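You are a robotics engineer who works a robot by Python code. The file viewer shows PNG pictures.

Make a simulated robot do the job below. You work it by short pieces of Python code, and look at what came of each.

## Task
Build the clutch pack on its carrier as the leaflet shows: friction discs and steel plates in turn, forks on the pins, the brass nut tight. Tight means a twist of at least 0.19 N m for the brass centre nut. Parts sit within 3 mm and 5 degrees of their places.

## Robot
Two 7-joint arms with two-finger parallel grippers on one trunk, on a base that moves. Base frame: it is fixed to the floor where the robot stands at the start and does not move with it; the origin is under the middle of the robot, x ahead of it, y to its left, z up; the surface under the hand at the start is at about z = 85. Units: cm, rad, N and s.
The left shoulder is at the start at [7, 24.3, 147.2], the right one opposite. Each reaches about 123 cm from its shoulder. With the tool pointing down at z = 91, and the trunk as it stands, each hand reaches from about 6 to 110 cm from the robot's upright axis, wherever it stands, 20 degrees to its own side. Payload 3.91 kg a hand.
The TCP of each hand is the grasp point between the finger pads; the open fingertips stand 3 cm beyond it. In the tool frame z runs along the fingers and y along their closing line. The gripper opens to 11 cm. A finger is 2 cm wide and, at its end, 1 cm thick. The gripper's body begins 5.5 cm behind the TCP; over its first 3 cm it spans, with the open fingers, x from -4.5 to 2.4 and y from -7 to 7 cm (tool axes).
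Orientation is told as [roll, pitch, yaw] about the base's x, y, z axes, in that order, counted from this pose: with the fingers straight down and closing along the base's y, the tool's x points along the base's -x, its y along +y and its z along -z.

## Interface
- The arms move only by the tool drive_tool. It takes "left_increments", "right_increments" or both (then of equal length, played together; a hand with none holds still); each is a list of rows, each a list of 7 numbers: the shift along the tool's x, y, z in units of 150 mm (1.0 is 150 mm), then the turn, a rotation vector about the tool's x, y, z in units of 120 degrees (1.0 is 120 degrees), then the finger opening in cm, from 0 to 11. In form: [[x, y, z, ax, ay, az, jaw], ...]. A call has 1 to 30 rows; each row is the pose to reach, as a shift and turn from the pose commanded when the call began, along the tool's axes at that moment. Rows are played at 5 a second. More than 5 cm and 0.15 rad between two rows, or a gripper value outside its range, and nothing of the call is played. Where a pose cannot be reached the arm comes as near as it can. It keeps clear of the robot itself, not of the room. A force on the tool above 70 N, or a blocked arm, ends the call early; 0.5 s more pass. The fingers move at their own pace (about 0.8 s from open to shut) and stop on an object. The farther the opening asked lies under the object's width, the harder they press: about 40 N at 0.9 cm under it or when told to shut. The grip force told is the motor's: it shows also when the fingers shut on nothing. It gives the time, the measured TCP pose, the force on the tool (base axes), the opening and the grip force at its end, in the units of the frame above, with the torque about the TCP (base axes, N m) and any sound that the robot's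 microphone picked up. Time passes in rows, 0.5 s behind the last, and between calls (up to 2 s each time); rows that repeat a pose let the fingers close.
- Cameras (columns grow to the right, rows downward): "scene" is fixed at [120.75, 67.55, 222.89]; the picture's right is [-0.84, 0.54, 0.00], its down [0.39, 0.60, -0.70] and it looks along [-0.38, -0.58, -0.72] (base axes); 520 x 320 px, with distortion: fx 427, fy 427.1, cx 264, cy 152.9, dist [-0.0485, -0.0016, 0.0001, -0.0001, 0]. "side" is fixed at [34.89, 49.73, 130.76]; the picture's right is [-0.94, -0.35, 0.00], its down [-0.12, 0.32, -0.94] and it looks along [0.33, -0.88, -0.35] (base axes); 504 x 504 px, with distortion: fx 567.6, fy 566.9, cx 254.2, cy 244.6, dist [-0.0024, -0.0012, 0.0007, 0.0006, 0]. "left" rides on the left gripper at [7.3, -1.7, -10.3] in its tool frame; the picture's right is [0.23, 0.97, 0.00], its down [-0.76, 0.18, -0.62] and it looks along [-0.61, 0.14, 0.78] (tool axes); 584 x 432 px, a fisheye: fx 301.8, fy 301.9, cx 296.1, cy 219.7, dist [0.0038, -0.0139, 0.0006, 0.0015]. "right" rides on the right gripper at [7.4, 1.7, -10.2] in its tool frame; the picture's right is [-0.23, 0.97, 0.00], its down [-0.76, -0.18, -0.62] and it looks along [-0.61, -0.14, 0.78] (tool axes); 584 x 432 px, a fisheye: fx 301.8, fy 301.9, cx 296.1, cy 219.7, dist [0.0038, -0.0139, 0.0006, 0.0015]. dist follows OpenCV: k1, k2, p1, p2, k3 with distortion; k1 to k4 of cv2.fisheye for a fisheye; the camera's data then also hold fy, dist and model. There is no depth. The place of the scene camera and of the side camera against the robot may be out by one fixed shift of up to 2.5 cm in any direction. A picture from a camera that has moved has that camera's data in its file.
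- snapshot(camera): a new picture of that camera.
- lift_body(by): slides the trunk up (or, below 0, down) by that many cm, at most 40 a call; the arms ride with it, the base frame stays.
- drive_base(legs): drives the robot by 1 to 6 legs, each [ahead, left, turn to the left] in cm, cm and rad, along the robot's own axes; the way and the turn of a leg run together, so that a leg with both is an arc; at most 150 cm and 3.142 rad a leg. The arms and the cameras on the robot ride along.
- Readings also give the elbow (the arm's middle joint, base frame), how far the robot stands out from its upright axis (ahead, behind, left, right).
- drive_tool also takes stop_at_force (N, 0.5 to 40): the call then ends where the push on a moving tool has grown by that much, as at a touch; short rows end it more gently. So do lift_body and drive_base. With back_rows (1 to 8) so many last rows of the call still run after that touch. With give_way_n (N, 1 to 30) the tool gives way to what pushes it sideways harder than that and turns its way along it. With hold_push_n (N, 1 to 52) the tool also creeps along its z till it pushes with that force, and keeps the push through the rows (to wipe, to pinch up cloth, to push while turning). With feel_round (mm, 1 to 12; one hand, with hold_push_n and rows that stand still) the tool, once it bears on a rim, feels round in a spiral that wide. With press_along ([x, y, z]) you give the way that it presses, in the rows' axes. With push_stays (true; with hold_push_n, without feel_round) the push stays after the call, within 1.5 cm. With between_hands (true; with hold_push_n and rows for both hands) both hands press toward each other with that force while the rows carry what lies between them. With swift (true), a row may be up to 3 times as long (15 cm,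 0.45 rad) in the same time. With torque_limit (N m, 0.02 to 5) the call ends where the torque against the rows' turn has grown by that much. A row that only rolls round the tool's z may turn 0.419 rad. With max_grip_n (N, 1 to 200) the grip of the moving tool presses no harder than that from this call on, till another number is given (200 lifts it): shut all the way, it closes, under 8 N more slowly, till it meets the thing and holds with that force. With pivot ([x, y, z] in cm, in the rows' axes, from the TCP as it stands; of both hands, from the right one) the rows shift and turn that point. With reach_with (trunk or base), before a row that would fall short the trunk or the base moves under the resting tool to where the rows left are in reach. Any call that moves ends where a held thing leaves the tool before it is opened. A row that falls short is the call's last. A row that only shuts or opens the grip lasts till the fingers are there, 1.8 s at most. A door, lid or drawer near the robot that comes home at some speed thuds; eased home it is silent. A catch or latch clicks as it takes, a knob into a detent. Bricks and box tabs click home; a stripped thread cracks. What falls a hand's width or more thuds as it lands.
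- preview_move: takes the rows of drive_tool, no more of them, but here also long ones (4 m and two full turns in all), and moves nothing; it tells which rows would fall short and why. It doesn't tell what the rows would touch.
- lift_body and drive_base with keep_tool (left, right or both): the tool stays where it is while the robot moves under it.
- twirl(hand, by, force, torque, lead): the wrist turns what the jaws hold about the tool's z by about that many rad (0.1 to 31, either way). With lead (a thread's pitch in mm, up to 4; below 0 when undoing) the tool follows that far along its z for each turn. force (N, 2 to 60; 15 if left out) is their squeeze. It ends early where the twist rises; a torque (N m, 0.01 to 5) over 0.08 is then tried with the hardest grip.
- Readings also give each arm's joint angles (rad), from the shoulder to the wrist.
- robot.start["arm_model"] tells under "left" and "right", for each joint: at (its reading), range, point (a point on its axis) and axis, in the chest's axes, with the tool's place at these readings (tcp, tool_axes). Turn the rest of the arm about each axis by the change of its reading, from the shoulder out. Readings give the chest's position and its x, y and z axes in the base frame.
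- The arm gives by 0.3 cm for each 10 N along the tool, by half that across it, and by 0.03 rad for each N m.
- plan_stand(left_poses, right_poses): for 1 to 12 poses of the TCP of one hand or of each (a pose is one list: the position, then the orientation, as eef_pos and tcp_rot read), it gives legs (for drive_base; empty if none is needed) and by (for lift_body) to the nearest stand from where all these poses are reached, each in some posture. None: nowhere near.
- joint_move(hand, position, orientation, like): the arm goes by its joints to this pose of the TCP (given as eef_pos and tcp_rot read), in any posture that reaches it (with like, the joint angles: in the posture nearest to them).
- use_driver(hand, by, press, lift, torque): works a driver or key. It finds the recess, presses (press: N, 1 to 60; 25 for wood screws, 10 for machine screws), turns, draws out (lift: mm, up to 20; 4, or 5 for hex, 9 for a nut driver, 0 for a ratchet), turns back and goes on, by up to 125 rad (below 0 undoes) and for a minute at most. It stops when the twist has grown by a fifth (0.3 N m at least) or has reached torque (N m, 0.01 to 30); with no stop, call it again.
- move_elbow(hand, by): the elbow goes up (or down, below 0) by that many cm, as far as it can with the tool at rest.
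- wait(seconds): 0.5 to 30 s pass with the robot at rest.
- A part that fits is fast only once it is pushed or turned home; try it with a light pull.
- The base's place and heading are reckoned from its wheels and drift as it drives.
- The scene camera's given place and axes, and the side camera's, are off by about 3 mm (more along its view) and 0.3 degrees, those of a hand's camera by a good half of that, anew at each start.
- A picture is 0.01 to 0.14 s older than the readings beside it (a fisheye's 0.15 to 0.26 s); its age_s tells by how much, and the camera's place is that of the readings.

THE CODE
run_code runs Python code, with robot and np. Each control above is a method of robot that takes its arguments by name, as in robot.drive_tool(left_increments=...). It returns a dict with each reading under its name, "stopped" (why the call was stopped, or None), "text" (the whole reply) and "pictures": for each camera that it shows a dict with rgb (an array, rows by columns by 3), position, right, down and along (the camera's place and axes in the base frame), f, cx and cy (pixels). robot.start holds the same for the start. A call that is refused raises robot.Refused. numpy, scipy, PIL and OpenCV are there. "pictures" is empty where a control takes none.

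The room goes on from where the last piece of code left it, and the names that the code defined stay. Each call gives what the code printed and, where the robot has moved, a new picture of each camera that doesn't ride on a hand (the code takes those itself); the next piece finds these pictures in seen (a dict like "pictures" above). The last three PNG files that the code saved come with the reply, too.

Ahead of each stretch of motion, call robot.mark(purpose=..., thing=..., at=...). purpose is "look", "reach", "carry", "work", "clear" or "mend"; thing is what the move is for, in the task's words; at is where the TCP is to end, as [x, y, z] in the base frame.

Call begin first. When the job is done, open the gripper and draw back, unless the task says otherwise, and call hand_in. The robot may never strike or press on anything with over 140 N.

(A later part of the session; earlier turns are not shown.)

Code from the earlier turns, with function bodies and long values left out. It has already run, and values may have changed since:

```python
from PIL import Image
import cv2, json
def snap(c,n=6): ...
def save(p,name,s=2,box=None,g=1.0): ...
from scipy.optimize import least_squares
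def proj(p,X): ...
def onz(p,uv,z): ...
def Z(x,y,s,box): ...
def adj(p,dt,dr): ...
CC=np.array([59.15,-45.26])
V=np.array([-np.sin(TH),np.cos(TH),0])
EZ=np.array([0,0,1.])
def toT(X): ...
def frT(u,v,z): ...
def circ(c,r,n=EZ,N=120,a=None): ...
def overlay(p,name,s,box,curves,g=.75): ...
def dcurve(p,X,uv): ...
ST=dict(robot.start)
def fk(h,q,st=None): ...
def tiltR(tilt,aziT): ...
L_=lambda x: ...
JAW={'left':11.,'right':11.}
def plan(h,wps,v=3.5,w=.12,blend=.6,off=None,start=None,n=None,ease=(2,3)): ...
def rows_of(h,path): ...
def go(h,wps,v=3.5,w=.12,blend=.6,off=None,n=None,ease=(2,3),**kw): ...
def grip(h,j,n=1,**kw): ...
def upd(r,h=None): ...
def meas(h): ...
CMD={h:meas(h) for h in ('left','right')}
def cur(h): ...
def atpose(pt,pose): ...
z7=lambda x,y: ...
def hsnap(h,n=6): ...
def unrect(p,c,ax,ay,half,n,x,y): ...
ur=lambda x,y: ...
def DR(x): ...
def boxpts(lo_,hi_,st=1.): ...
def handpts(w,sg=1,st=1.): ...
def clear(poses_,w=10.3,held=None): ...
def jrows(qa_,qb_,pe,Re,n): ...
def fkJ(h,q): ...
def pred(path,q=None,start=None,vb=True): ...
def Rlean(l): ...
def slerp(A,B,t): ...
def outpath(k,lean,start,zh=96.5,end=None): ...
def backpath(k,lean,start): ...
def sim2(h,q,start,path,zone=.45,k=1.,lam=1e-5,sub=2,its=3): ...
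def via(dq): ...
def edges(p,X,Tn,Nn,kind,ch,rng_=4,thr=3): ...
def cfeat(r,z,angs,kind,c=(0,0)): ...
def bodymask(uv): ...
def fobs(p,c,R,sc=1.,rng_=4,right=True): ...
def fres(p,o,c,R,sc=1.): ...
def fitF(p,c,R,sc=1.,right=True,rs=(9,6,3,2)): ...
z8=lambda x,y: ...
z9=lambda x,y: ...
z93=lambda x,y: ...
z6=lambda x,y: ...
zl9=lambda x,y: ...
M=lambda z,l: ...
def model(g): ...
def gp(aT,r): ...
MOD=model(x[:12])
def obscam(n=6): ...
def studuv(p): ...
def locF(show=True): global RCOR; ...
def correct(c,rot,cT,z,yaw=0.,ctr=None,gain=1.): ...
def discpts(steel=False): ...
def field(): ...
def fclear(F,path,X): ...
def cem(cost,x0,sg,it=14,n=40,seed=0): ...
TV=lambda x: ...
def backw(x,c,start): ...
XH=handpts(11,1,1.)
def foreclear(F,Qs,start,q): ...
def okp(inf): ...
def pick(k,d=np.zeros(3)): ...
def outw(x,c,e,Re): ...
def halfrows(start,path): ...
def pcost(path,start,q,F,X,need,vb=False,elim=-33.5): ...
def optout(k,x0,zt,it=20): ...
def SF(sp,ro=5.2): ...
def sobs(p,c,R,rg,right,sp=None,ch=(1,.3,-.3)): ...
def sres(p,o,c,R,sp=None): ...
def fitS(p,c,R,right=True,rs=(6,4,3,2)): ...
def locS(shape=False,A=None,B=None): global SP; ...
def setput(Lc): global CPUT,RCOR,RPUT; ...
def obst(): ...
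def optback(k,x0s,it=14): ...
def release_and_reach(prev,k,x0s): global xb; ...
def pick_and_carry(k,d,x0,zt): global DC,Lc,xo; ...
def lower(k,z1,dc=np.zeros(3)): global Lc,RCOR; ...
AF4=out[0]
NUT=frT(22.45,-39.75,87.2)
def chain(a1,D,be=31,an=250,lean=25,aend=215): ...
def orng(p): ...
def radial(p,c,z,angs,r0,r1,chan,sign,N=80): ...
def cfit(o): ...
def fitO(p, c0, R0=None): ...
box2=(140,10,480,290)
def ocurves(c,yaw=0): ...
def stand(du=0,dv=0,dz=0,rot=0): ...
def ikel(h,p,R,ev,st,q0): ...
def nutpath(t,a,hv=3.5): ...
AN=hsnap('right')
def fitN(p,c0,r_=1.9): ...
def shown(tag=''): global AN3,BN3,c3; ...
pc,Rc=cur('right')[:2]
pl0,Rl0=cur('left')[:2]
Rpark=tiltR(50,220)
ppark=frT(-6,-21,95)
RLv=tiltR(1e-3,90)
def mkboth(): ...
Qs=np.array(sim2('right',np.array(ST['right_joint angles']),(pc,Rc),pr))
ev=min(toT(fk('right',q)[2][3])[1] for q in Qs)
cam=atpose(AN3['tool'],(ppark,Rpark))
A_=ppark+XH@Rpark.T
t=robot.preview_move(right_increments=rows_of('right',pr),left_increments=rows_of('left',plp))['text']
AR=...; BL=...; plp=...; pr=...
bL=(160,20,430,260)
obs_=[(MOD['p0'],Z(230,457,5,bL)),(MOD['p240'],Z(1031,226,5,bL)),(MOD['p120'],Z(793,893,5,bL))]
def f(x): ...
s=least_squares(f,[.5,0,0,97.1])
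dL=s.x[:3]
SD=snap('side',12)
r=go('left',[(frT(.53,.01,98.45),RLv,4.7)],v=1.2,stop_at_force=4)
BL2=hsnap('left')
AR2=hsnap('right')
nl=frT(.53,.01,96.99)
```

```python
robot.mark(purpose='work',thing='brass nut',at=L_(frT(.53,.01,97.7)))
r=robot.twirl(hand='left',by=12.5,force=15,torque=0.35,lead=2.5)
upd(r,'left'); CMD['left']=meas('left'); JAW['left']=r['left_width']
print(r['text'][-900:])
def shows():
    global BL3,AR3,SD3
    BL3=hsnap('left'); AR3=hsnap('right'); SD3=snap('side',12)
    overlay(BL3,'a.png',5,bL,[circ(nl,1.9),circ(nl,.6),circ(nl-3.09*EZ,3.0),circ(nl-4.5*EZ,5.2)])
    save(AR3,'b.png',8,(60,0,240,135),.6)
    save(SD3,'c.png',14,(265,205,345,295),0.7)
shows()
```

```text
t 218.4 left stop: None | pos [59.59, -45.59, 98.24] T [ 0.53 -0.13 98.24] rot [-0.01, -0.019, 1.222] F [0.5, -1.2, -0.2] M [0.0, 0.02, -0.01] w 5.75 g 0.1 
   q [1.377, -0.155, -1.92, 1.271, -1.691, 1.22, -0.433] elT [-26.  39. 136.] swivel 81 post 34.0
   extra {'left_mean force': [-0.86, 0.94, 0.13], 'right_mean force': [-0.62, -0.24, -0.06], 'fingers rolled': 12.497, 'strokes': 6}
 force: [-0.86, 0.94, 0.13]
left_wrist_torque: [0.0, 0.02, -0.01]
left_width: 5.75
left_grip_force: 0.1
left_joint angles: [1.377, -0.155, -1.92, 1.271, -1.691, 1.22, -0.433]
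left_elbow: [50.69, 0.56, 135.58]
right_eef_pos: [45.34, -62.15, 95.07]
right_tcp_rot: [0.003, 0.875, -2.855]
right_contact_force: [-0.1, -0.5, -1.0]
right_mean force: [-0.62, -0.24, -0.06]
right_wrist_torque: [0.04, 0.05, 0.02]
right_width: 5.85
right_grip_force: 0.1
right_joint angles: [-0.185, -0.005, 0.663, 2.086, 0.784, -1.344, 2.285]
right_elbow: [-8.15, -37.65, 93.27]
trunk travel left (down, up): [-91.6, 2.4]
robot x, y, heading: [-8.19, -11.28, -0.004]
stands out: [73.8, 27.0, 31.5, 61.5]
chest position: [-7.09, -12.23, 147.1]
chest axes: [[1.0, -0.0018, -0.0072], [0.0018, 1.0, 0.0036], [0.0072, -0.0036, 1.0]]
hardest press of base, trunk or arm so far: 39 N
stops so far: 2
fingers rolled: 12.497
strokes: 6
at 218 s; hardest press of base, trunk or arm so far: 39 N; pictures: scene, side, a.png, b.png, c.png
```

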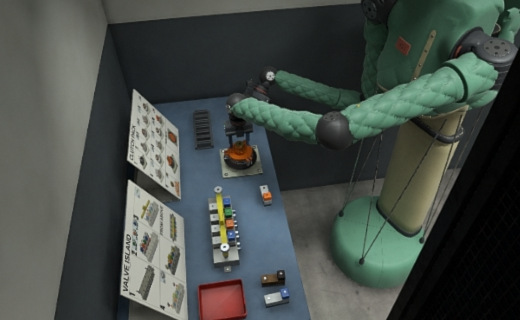

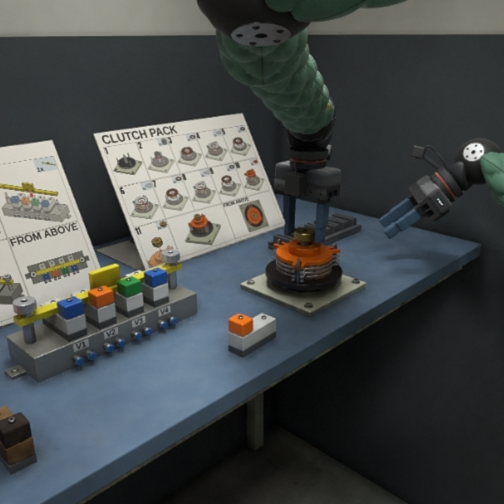

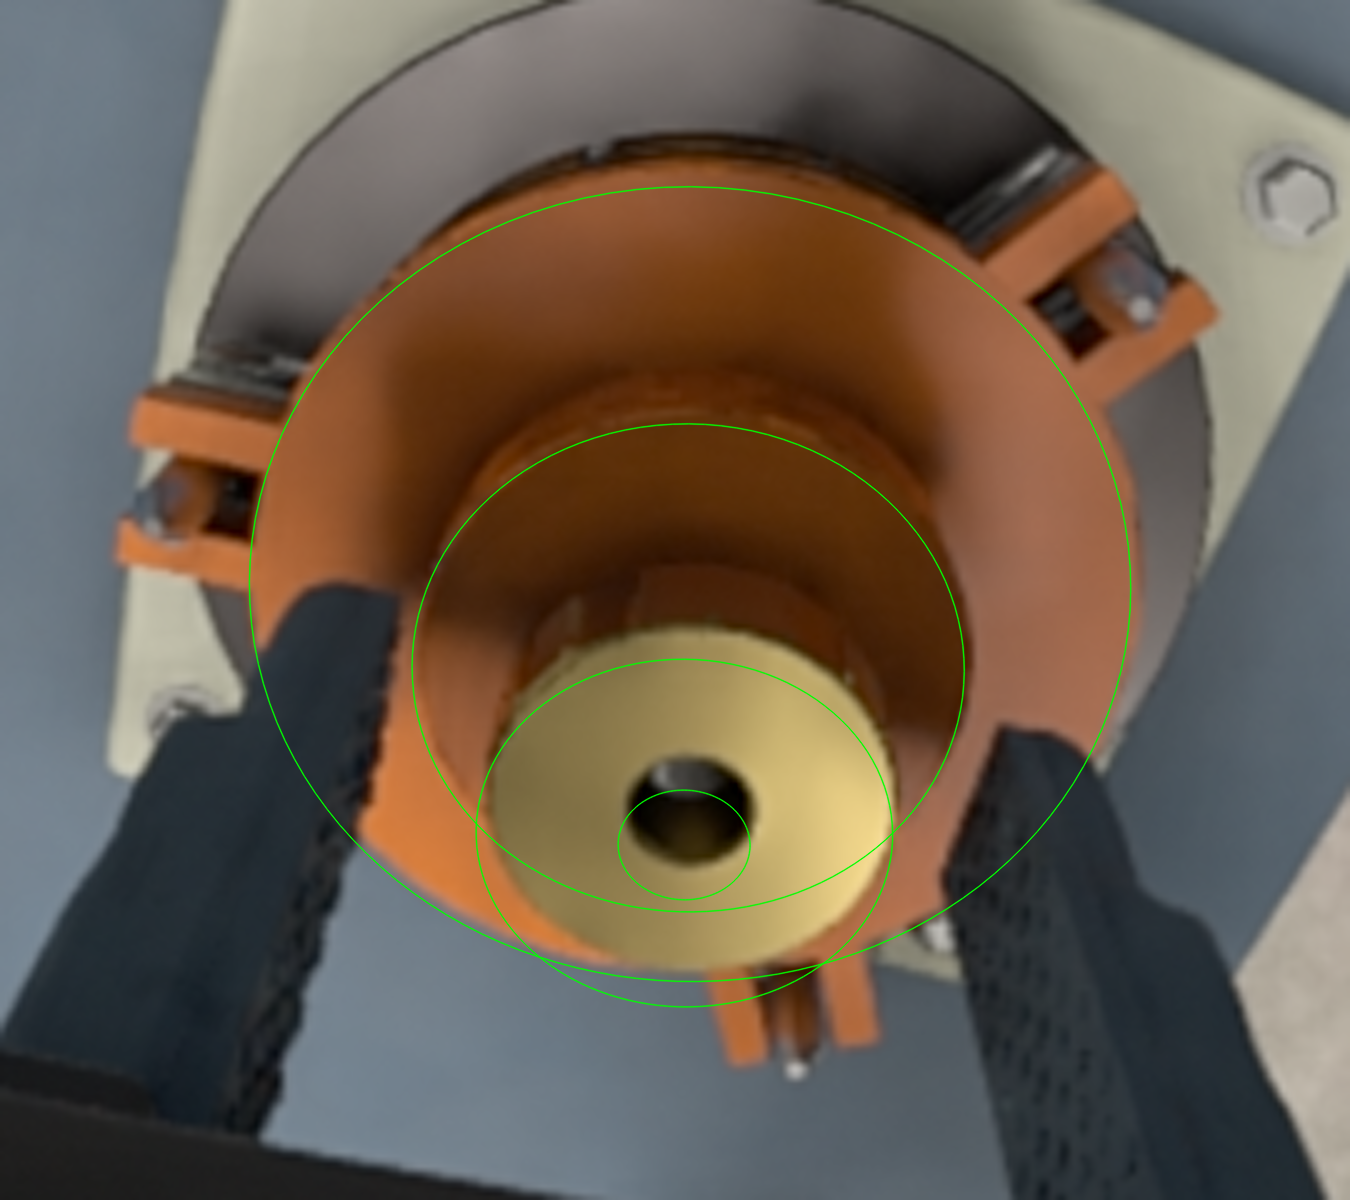

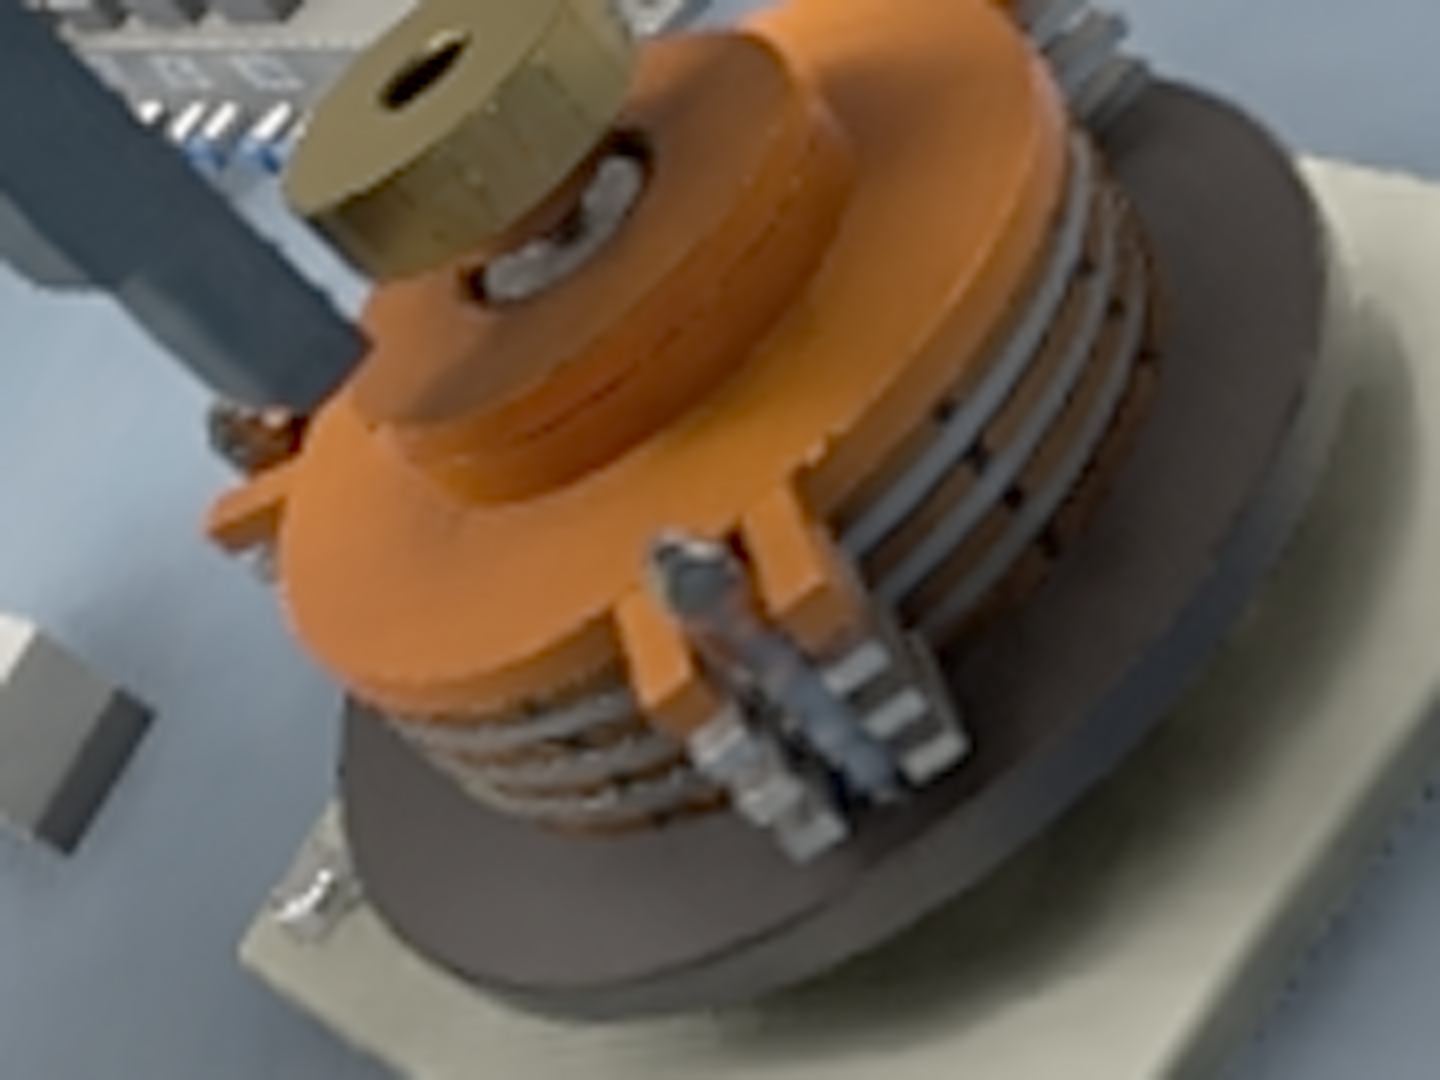

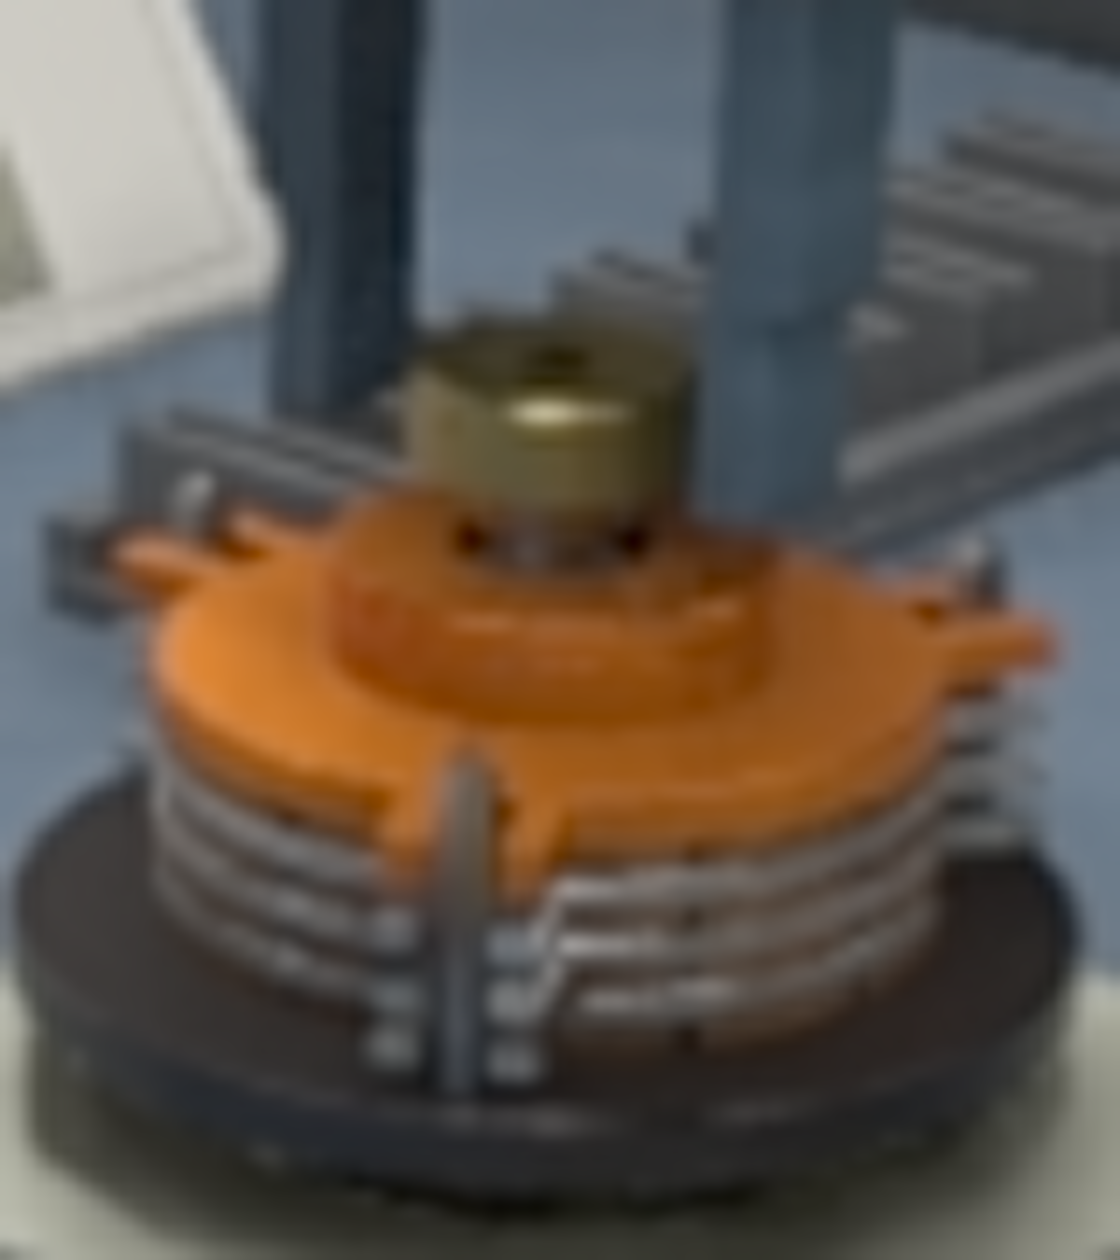

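```python
robot.mark(purpose='work',thing='brass nut',at=L_(frT(.53,.01,97.7)))
r=robot.twirl(hand='left',by=31,force=15,torque=0.35,lead=1.5)
upd(r,'left'); CMD['left']=meas('left'); JAW['left']=r['left_width']
print(r['text'][-400:])
shows()
```

```text
t 270.5 left stop: the twist at the wrist rose to the torque asked for | pos [59.46, -45.43, 98.35] T [ 0.35 -0.03 98.35] rot [-0.017, -0.004, 2.413] F [-0.2, -0.5, 0.4] M [0.02, 0.01, 0.0] w 5.73 g 0.1 
   q [1.297, -0.131, -1.813, 1.271, -1.794, 1.307, 0.74] elT [-27.  40. 132.] swivel 89 post 32.9
   extra {'left_mean force': [0.81, -0.09, -0.28], 'right_mean force': [-0.1, -0.1, 0.01], 'fingers rolled': 12.409, 'strokes': 8}
ravel left (down, up): [-91.6, 2.4]
robot x, y, heading: [-8.19, -11.28, -0.004]
stands out: [76.8, 27.0, 31.4, 61.4]
chest position: [-7.15, -12.1, 147.0]
chest axes: [[1.0, -0.0018, -0.0069], [0.0018, 1.0, 0.0035], [0.0069, -0.0035, 1.0]]
hardest press of base, trunk or arm so far: 39 N
stops so far: 2
fingers rolled: 12.409
strokes: 8
stopped: the twist at the wrist rose to the torque asked for
at 271 s; hardest press of base, trunk or arm so far: 39 N; pictures: scene, side, a.png, b.png, c.png
```

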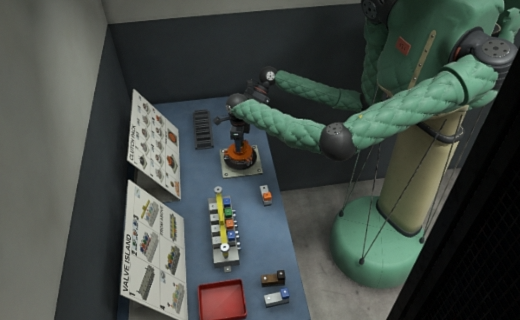

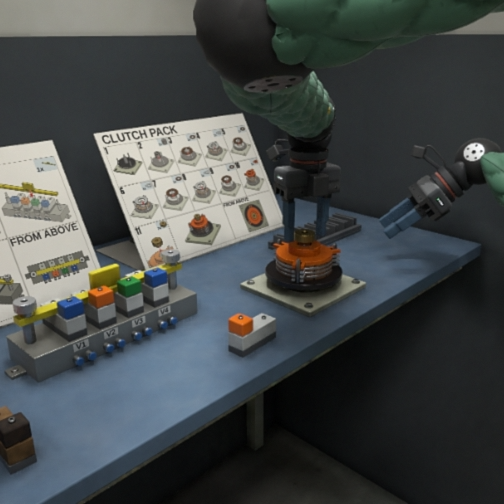

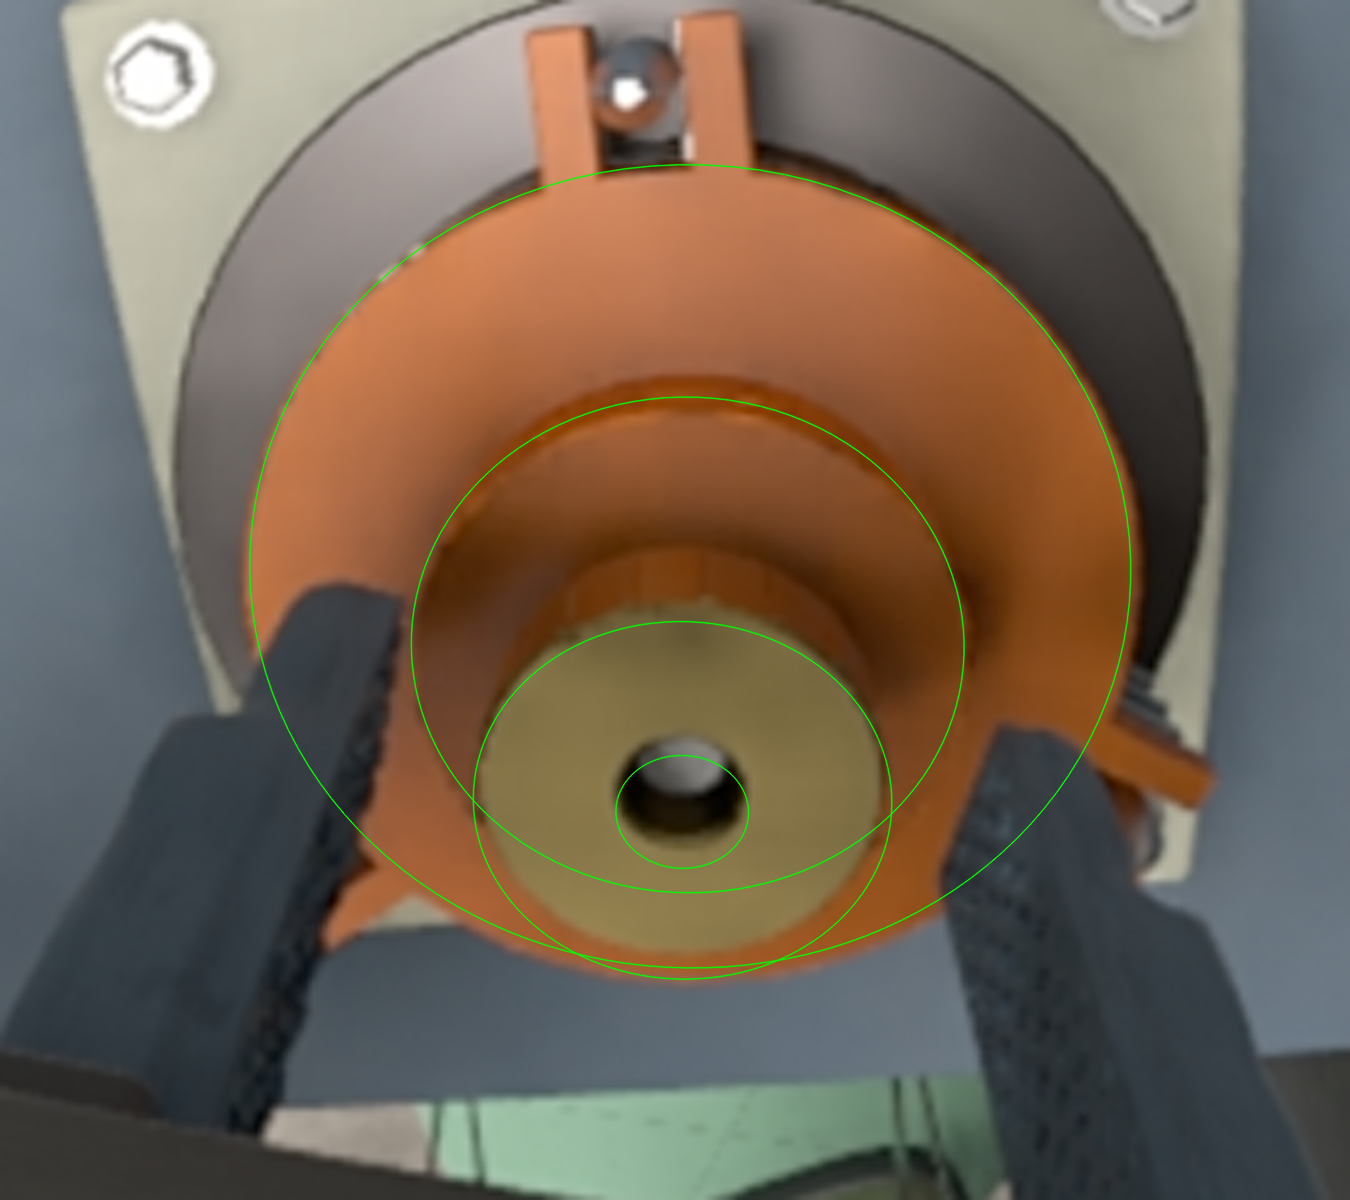

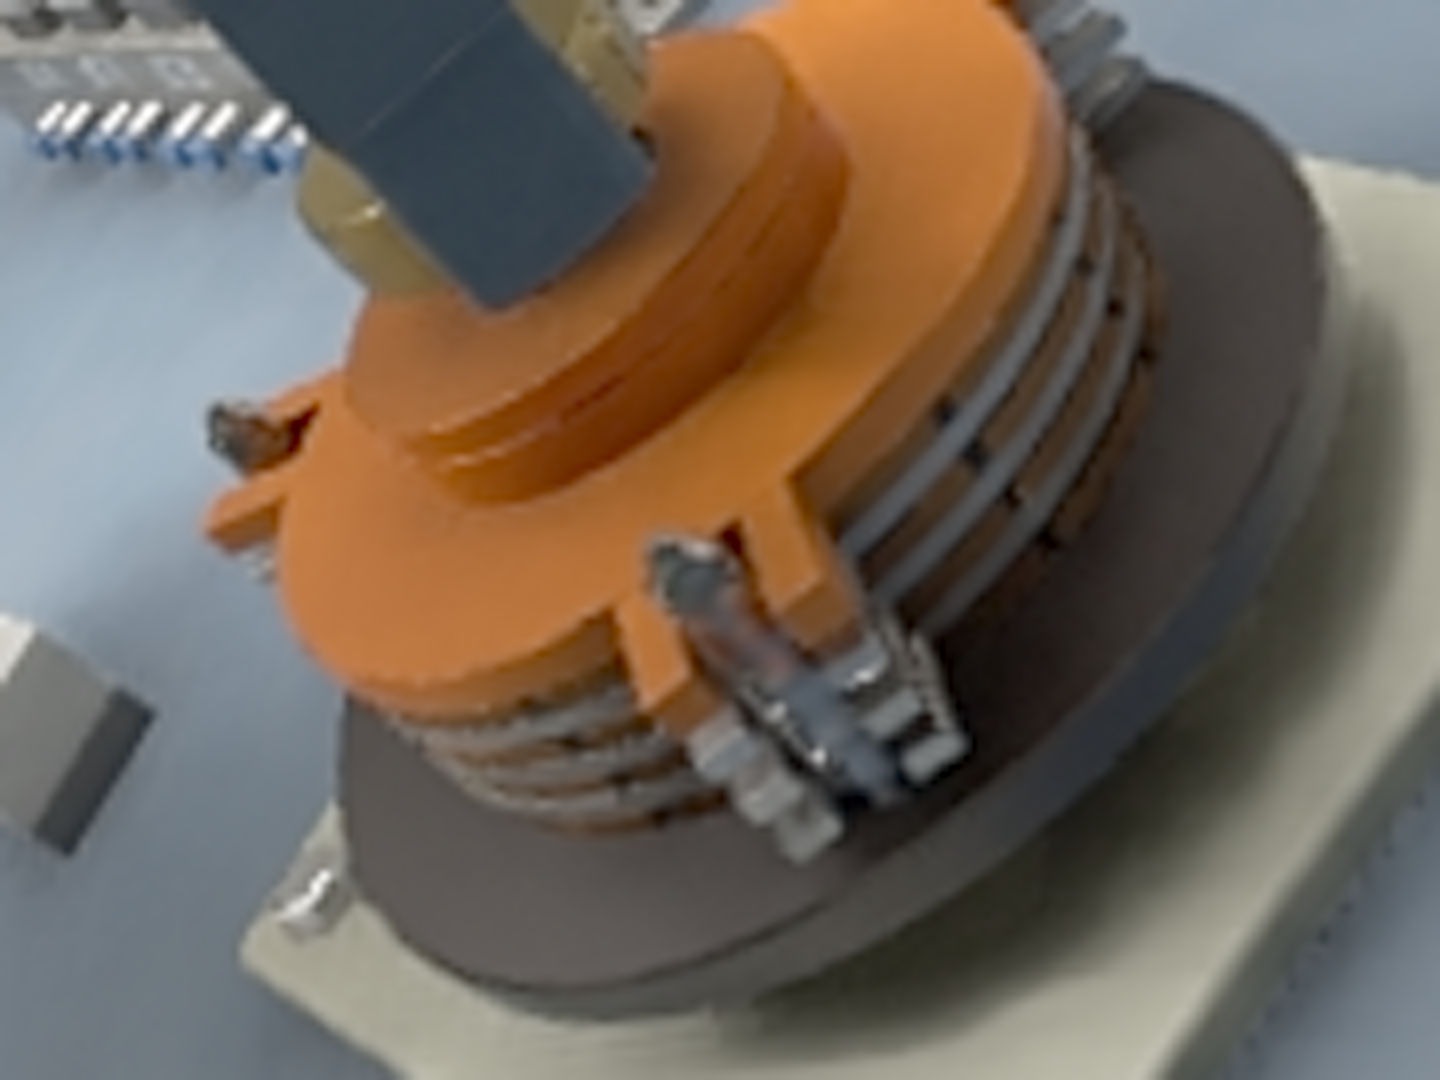

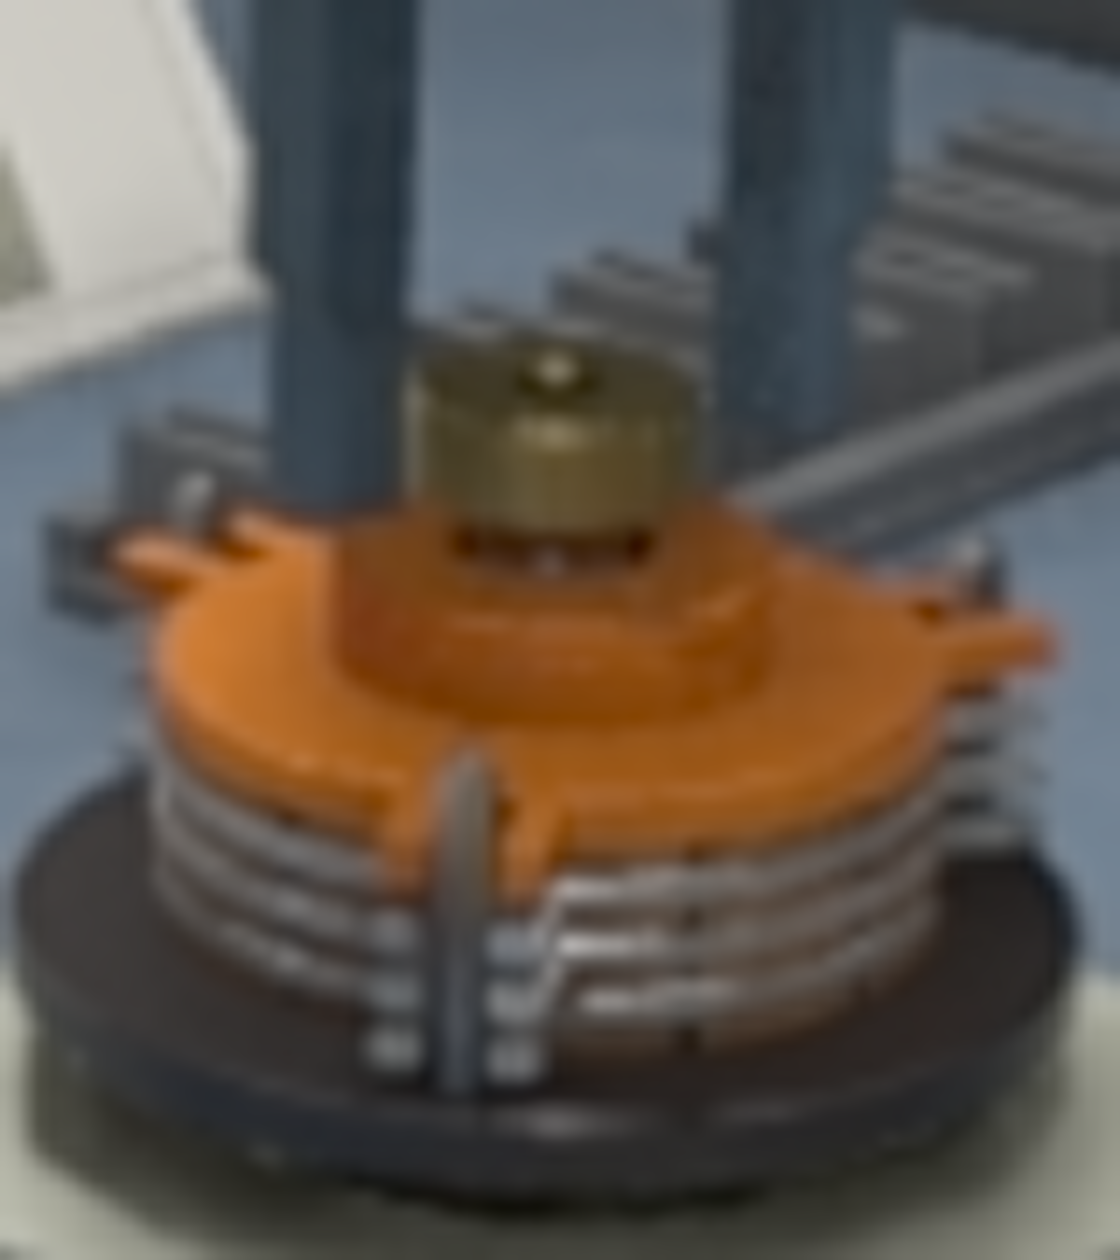

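```python
bR=(60,0,240,135)
def calR(p,pts_):
    def f(x):
        q=adj(p,x[:3],x[3:]*.01)
        return np.r_[np.concatenate([np.ravel(proj(q,np.ravel(X)))-Z(a,b,8,bR) for X,(a,b) in pts_[0]]),
                     np.concatenate([np.ravel(dcurve(q,X,np.array([Z(a,b,8,bR) for a,b in uv]))) for X,uv in pts_[1]]),x[:3]/1.0,x[3:]/1.0]
    s=least_squares(f,np.zeros(6)); print(np.round(s.x,2),np.round(s.fun,1)); return adj(p,s.x[:3],s.x[3:]*.01)
cv=[(circ(frT(0,0,94.03),3.0,N=400),[(347,385),(400,432),(500,400),(650,290),(780,130),(770,50),(720,32),(650,45),(365,300)]),
    (circ(frT(0,0,92.62),5.2,N=400),[(280,540),(330,650),(430,680),(560,645),(900,380),(1020,190),(1030,80)])]
ARc=calR(AR2,([(MOD['p240'],(662,548)),(MOD['p120'],(213,410))],cv))
def f(x): return np.ravel(proj(ARc,frT(0,0,x[0])))-Z(405,58,8,bR)
s=least_squares(f,[97]); zt=s.x[0]; print('top before',zt,s.fun)
bZ=(80,0,170,60)
overlay(ARc,'a.png',16,bZ,[circ(frT(0,0,94.03),3.0),circ(frT(0,0,94.03),1.3),circ(frT(0,0,zt),1.9),circ(frT(0,0,zt-1.6),1.9),circ(frT(0,0,zt-2.4),1.1)])
save(AR2,'b.png',16,bZ,.6)
q=dict(ARc); q['rgb']=AR3['rgb']
overlay(q,'c.png',16,bZ,[circ(frT(0,0,94.03),3.0),circ(frT(0,0,zt-.6),1.9),circ(frT(0,0,zt-2.2),1.9)])
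```

```text
[-0.37  0.01  0.19 -0.31  0.11  0.01] [ 0.3  0.   0.6 -0.3 -0.2 -0.8 -1.2 -1.4 -0.4 -1.  -0.3  0.1  0.3 -0.3 -1.5  0.4  1.3  1.4  0.9 -0.4 -0.4  0.   0.2 -0.3  0.1  0. ]
top before 97.0068968549308 [ 0.513 -0.456]
at 271 s; hardest press of base, trunk or arm so far: 39 N; pictures: a.png, b.png, c.png
```

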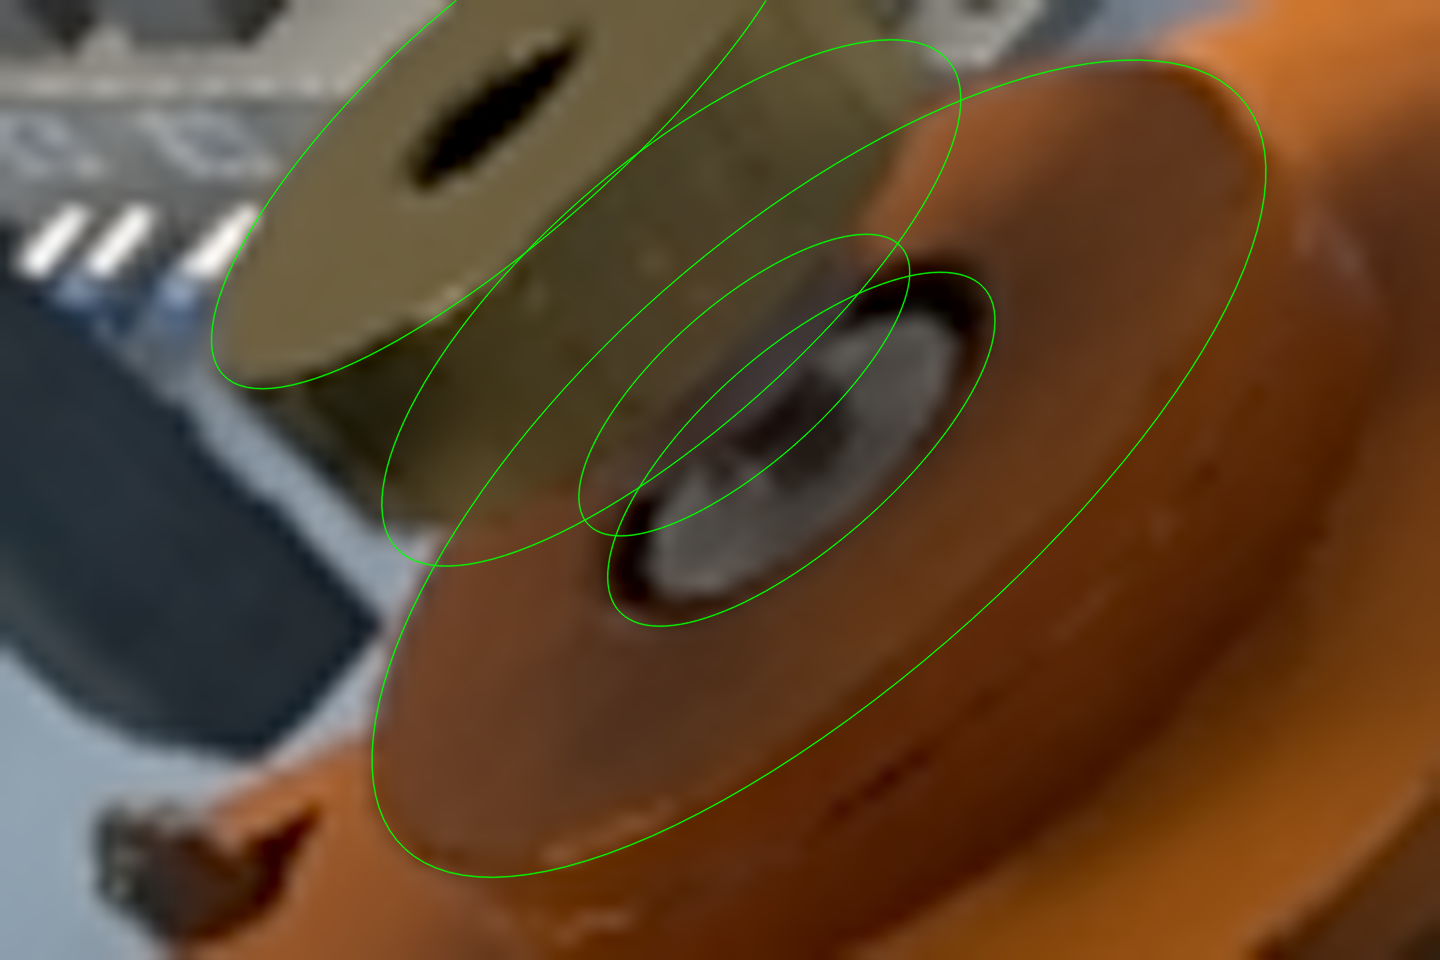

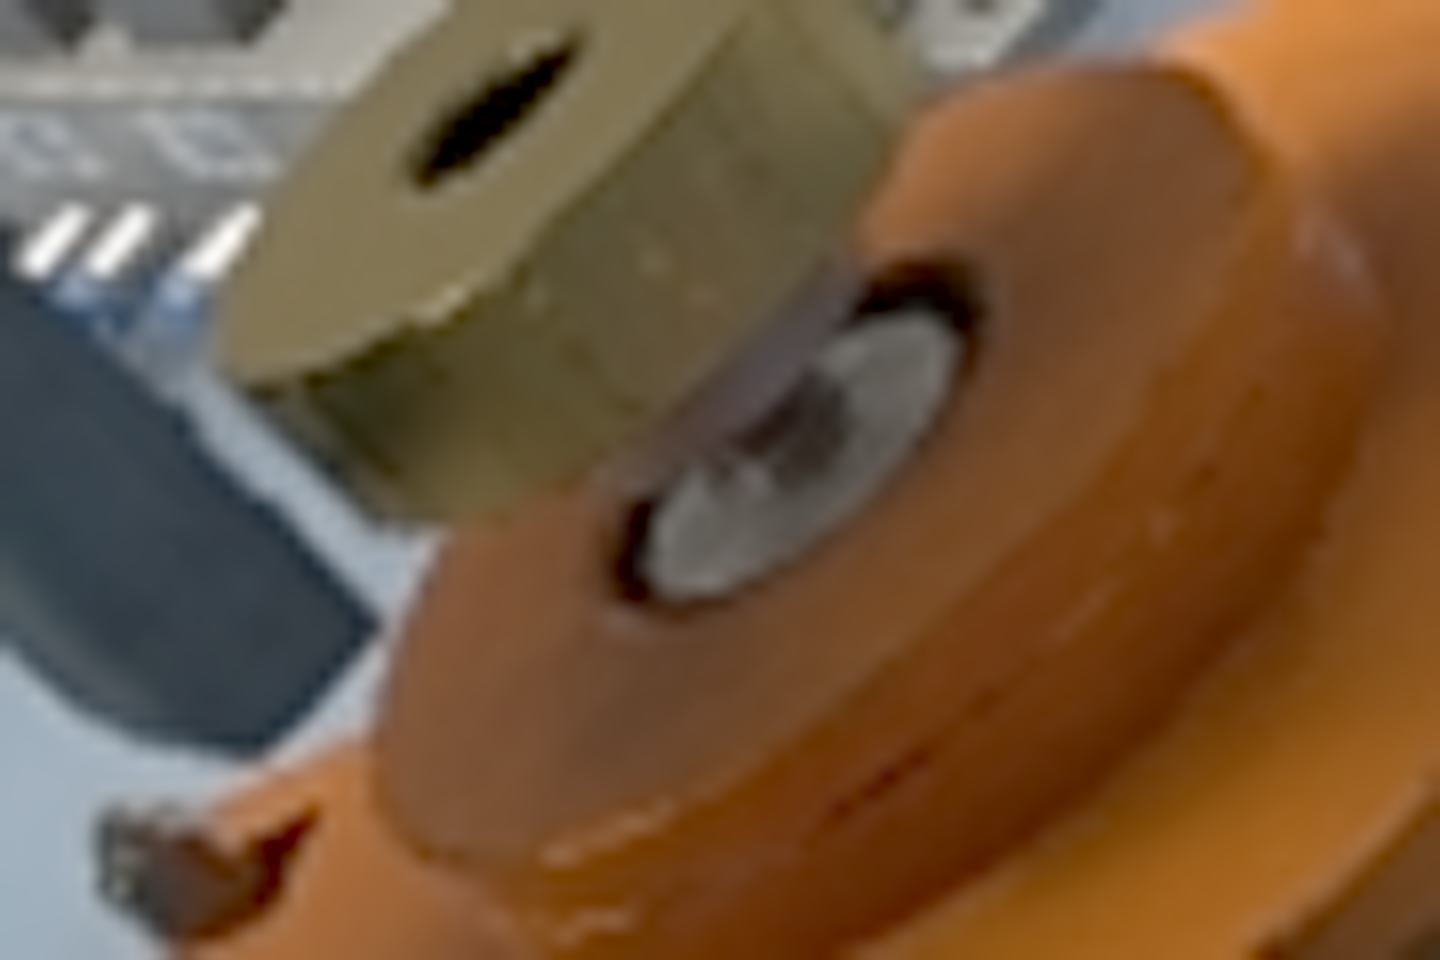

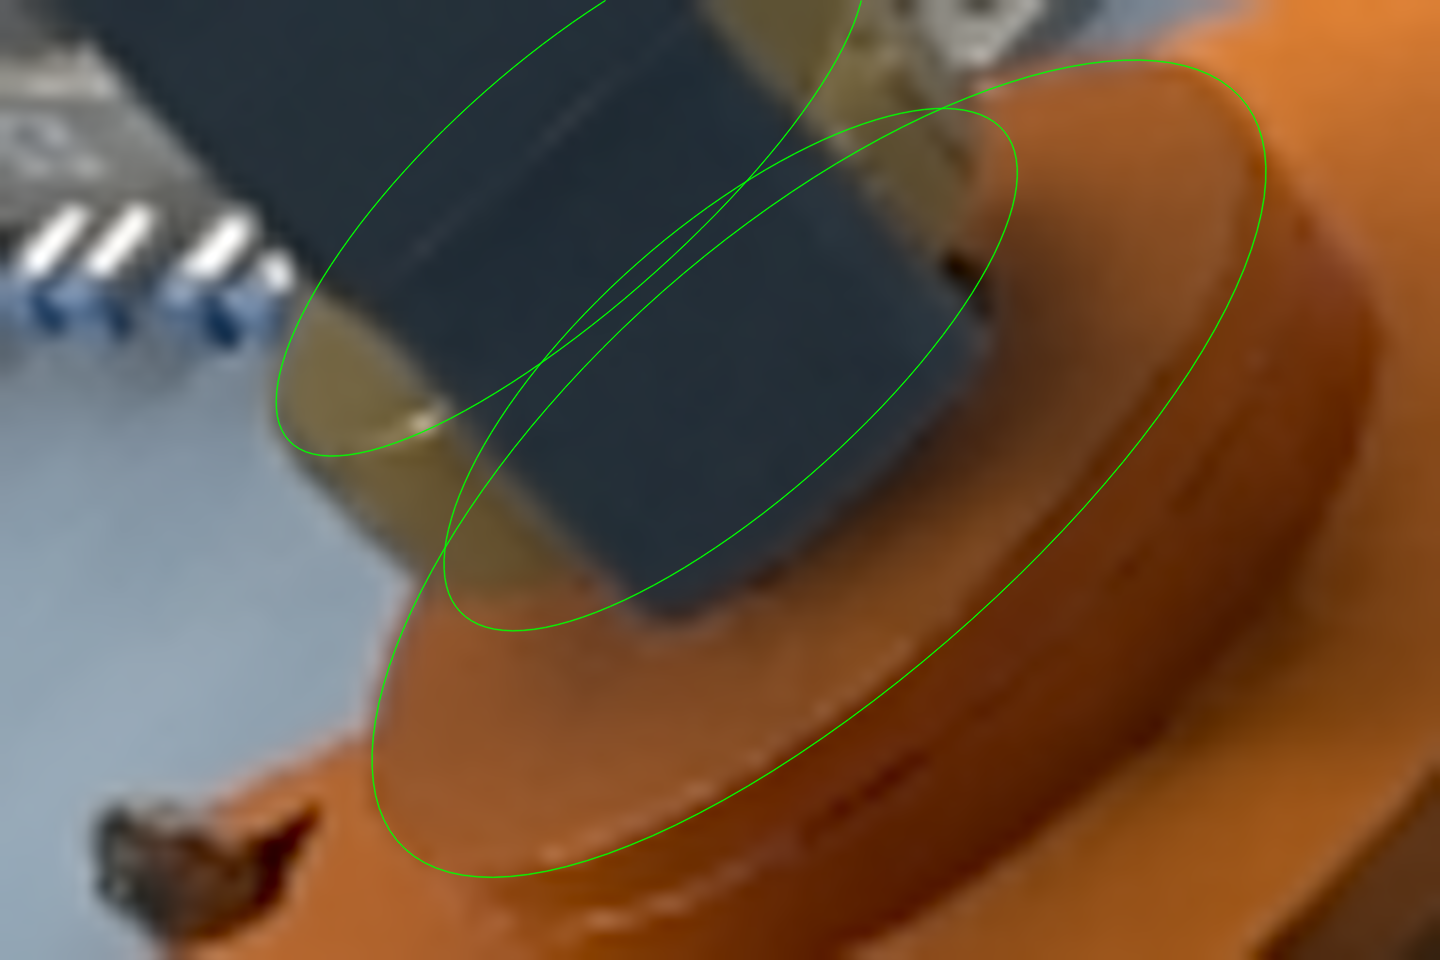

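```python
SD4=snap('side',24)
bS=(288,222,322,254)
ims=[]
for p in (SD,SD4):
    a=p['rgb'][bS[1]:bS[3],bS[0]:bS[2]].astype(np.float32)
    a=cv2.resize(a,None,fx=22,fy=22,interpolation=cv2.INTER_LANCZOS4)
    a=a+1.2*(a-cv2.GaussianBlur(a,(0,0),22))
    ims.append((np.clip(a/255,0,1)**.6*255).astype(np.uint8))
Image.fromarray(np.hstack(ims)).save('a.png')
```

```text
at 271 s; hardest press of base, trunk or arm so far: 39 N; pictures: a.png
```

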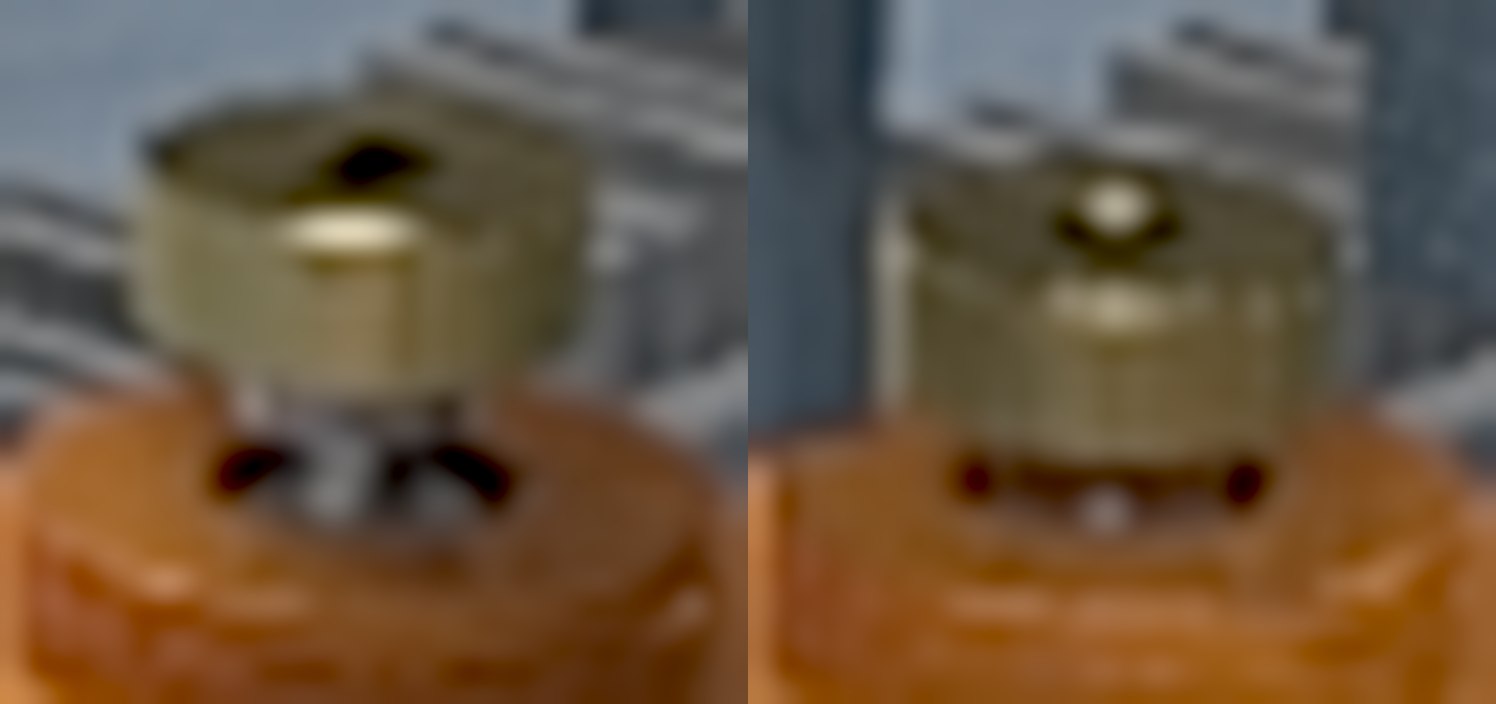

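```python
bF=(336,150,436,240); bS3=(342,84,442,174)
def f(x):
    u,v,zn,ve,sl,ztb=x
    line=np.array([frT(uu,ve+sl*(uu-22),ztb) for uu in np.linspace(5,45,800)])
    return np.r_[np.ravel(proj(AF4,frT(u,v,zn)))-Z(465,412,9,bF),np.ravel(proj(AN,frT(u,v,zn)))-Z(662,646,4,box2),
      np.ravel(dcurve(AF4,line,np.array([Z(370,487,9,bF),Z(840,425,9,bF)]))),
      np.ravel(dcurve(AN,line,np.array([Z(a,b,4,box2) for a,b in [(930,0),(1045,350),(1122,700)]])))]
s=least_squares(f,[22.5,-39.8,87.3,-46.8,0,85]); print(s.x,s.x[2]-s.x[5],np.round(s.fun,2))
# valve island's nuts for comparison
save(SD4,'a.png',20,(150,240,195,285),.7)
save(SD4,'b.png',18,(5,290,55,335),.7)
uv=np.ravel(proj(AF4,NUT)); save(AF4,'c.png',20,(360,160,415,210),.45)
```

```text
[ 22.534 -39.806  87.209 -47.08   -0.009  84.549] 2.6601999943663515 [-0.42  0.09 -0.09 -0.21 -1.13  1.15 -0.35  0.37 -0.05]
at 271 s; hardest press of base, trunk or arm so far: 39 N; pictures: a.png, b.png, c.png
```

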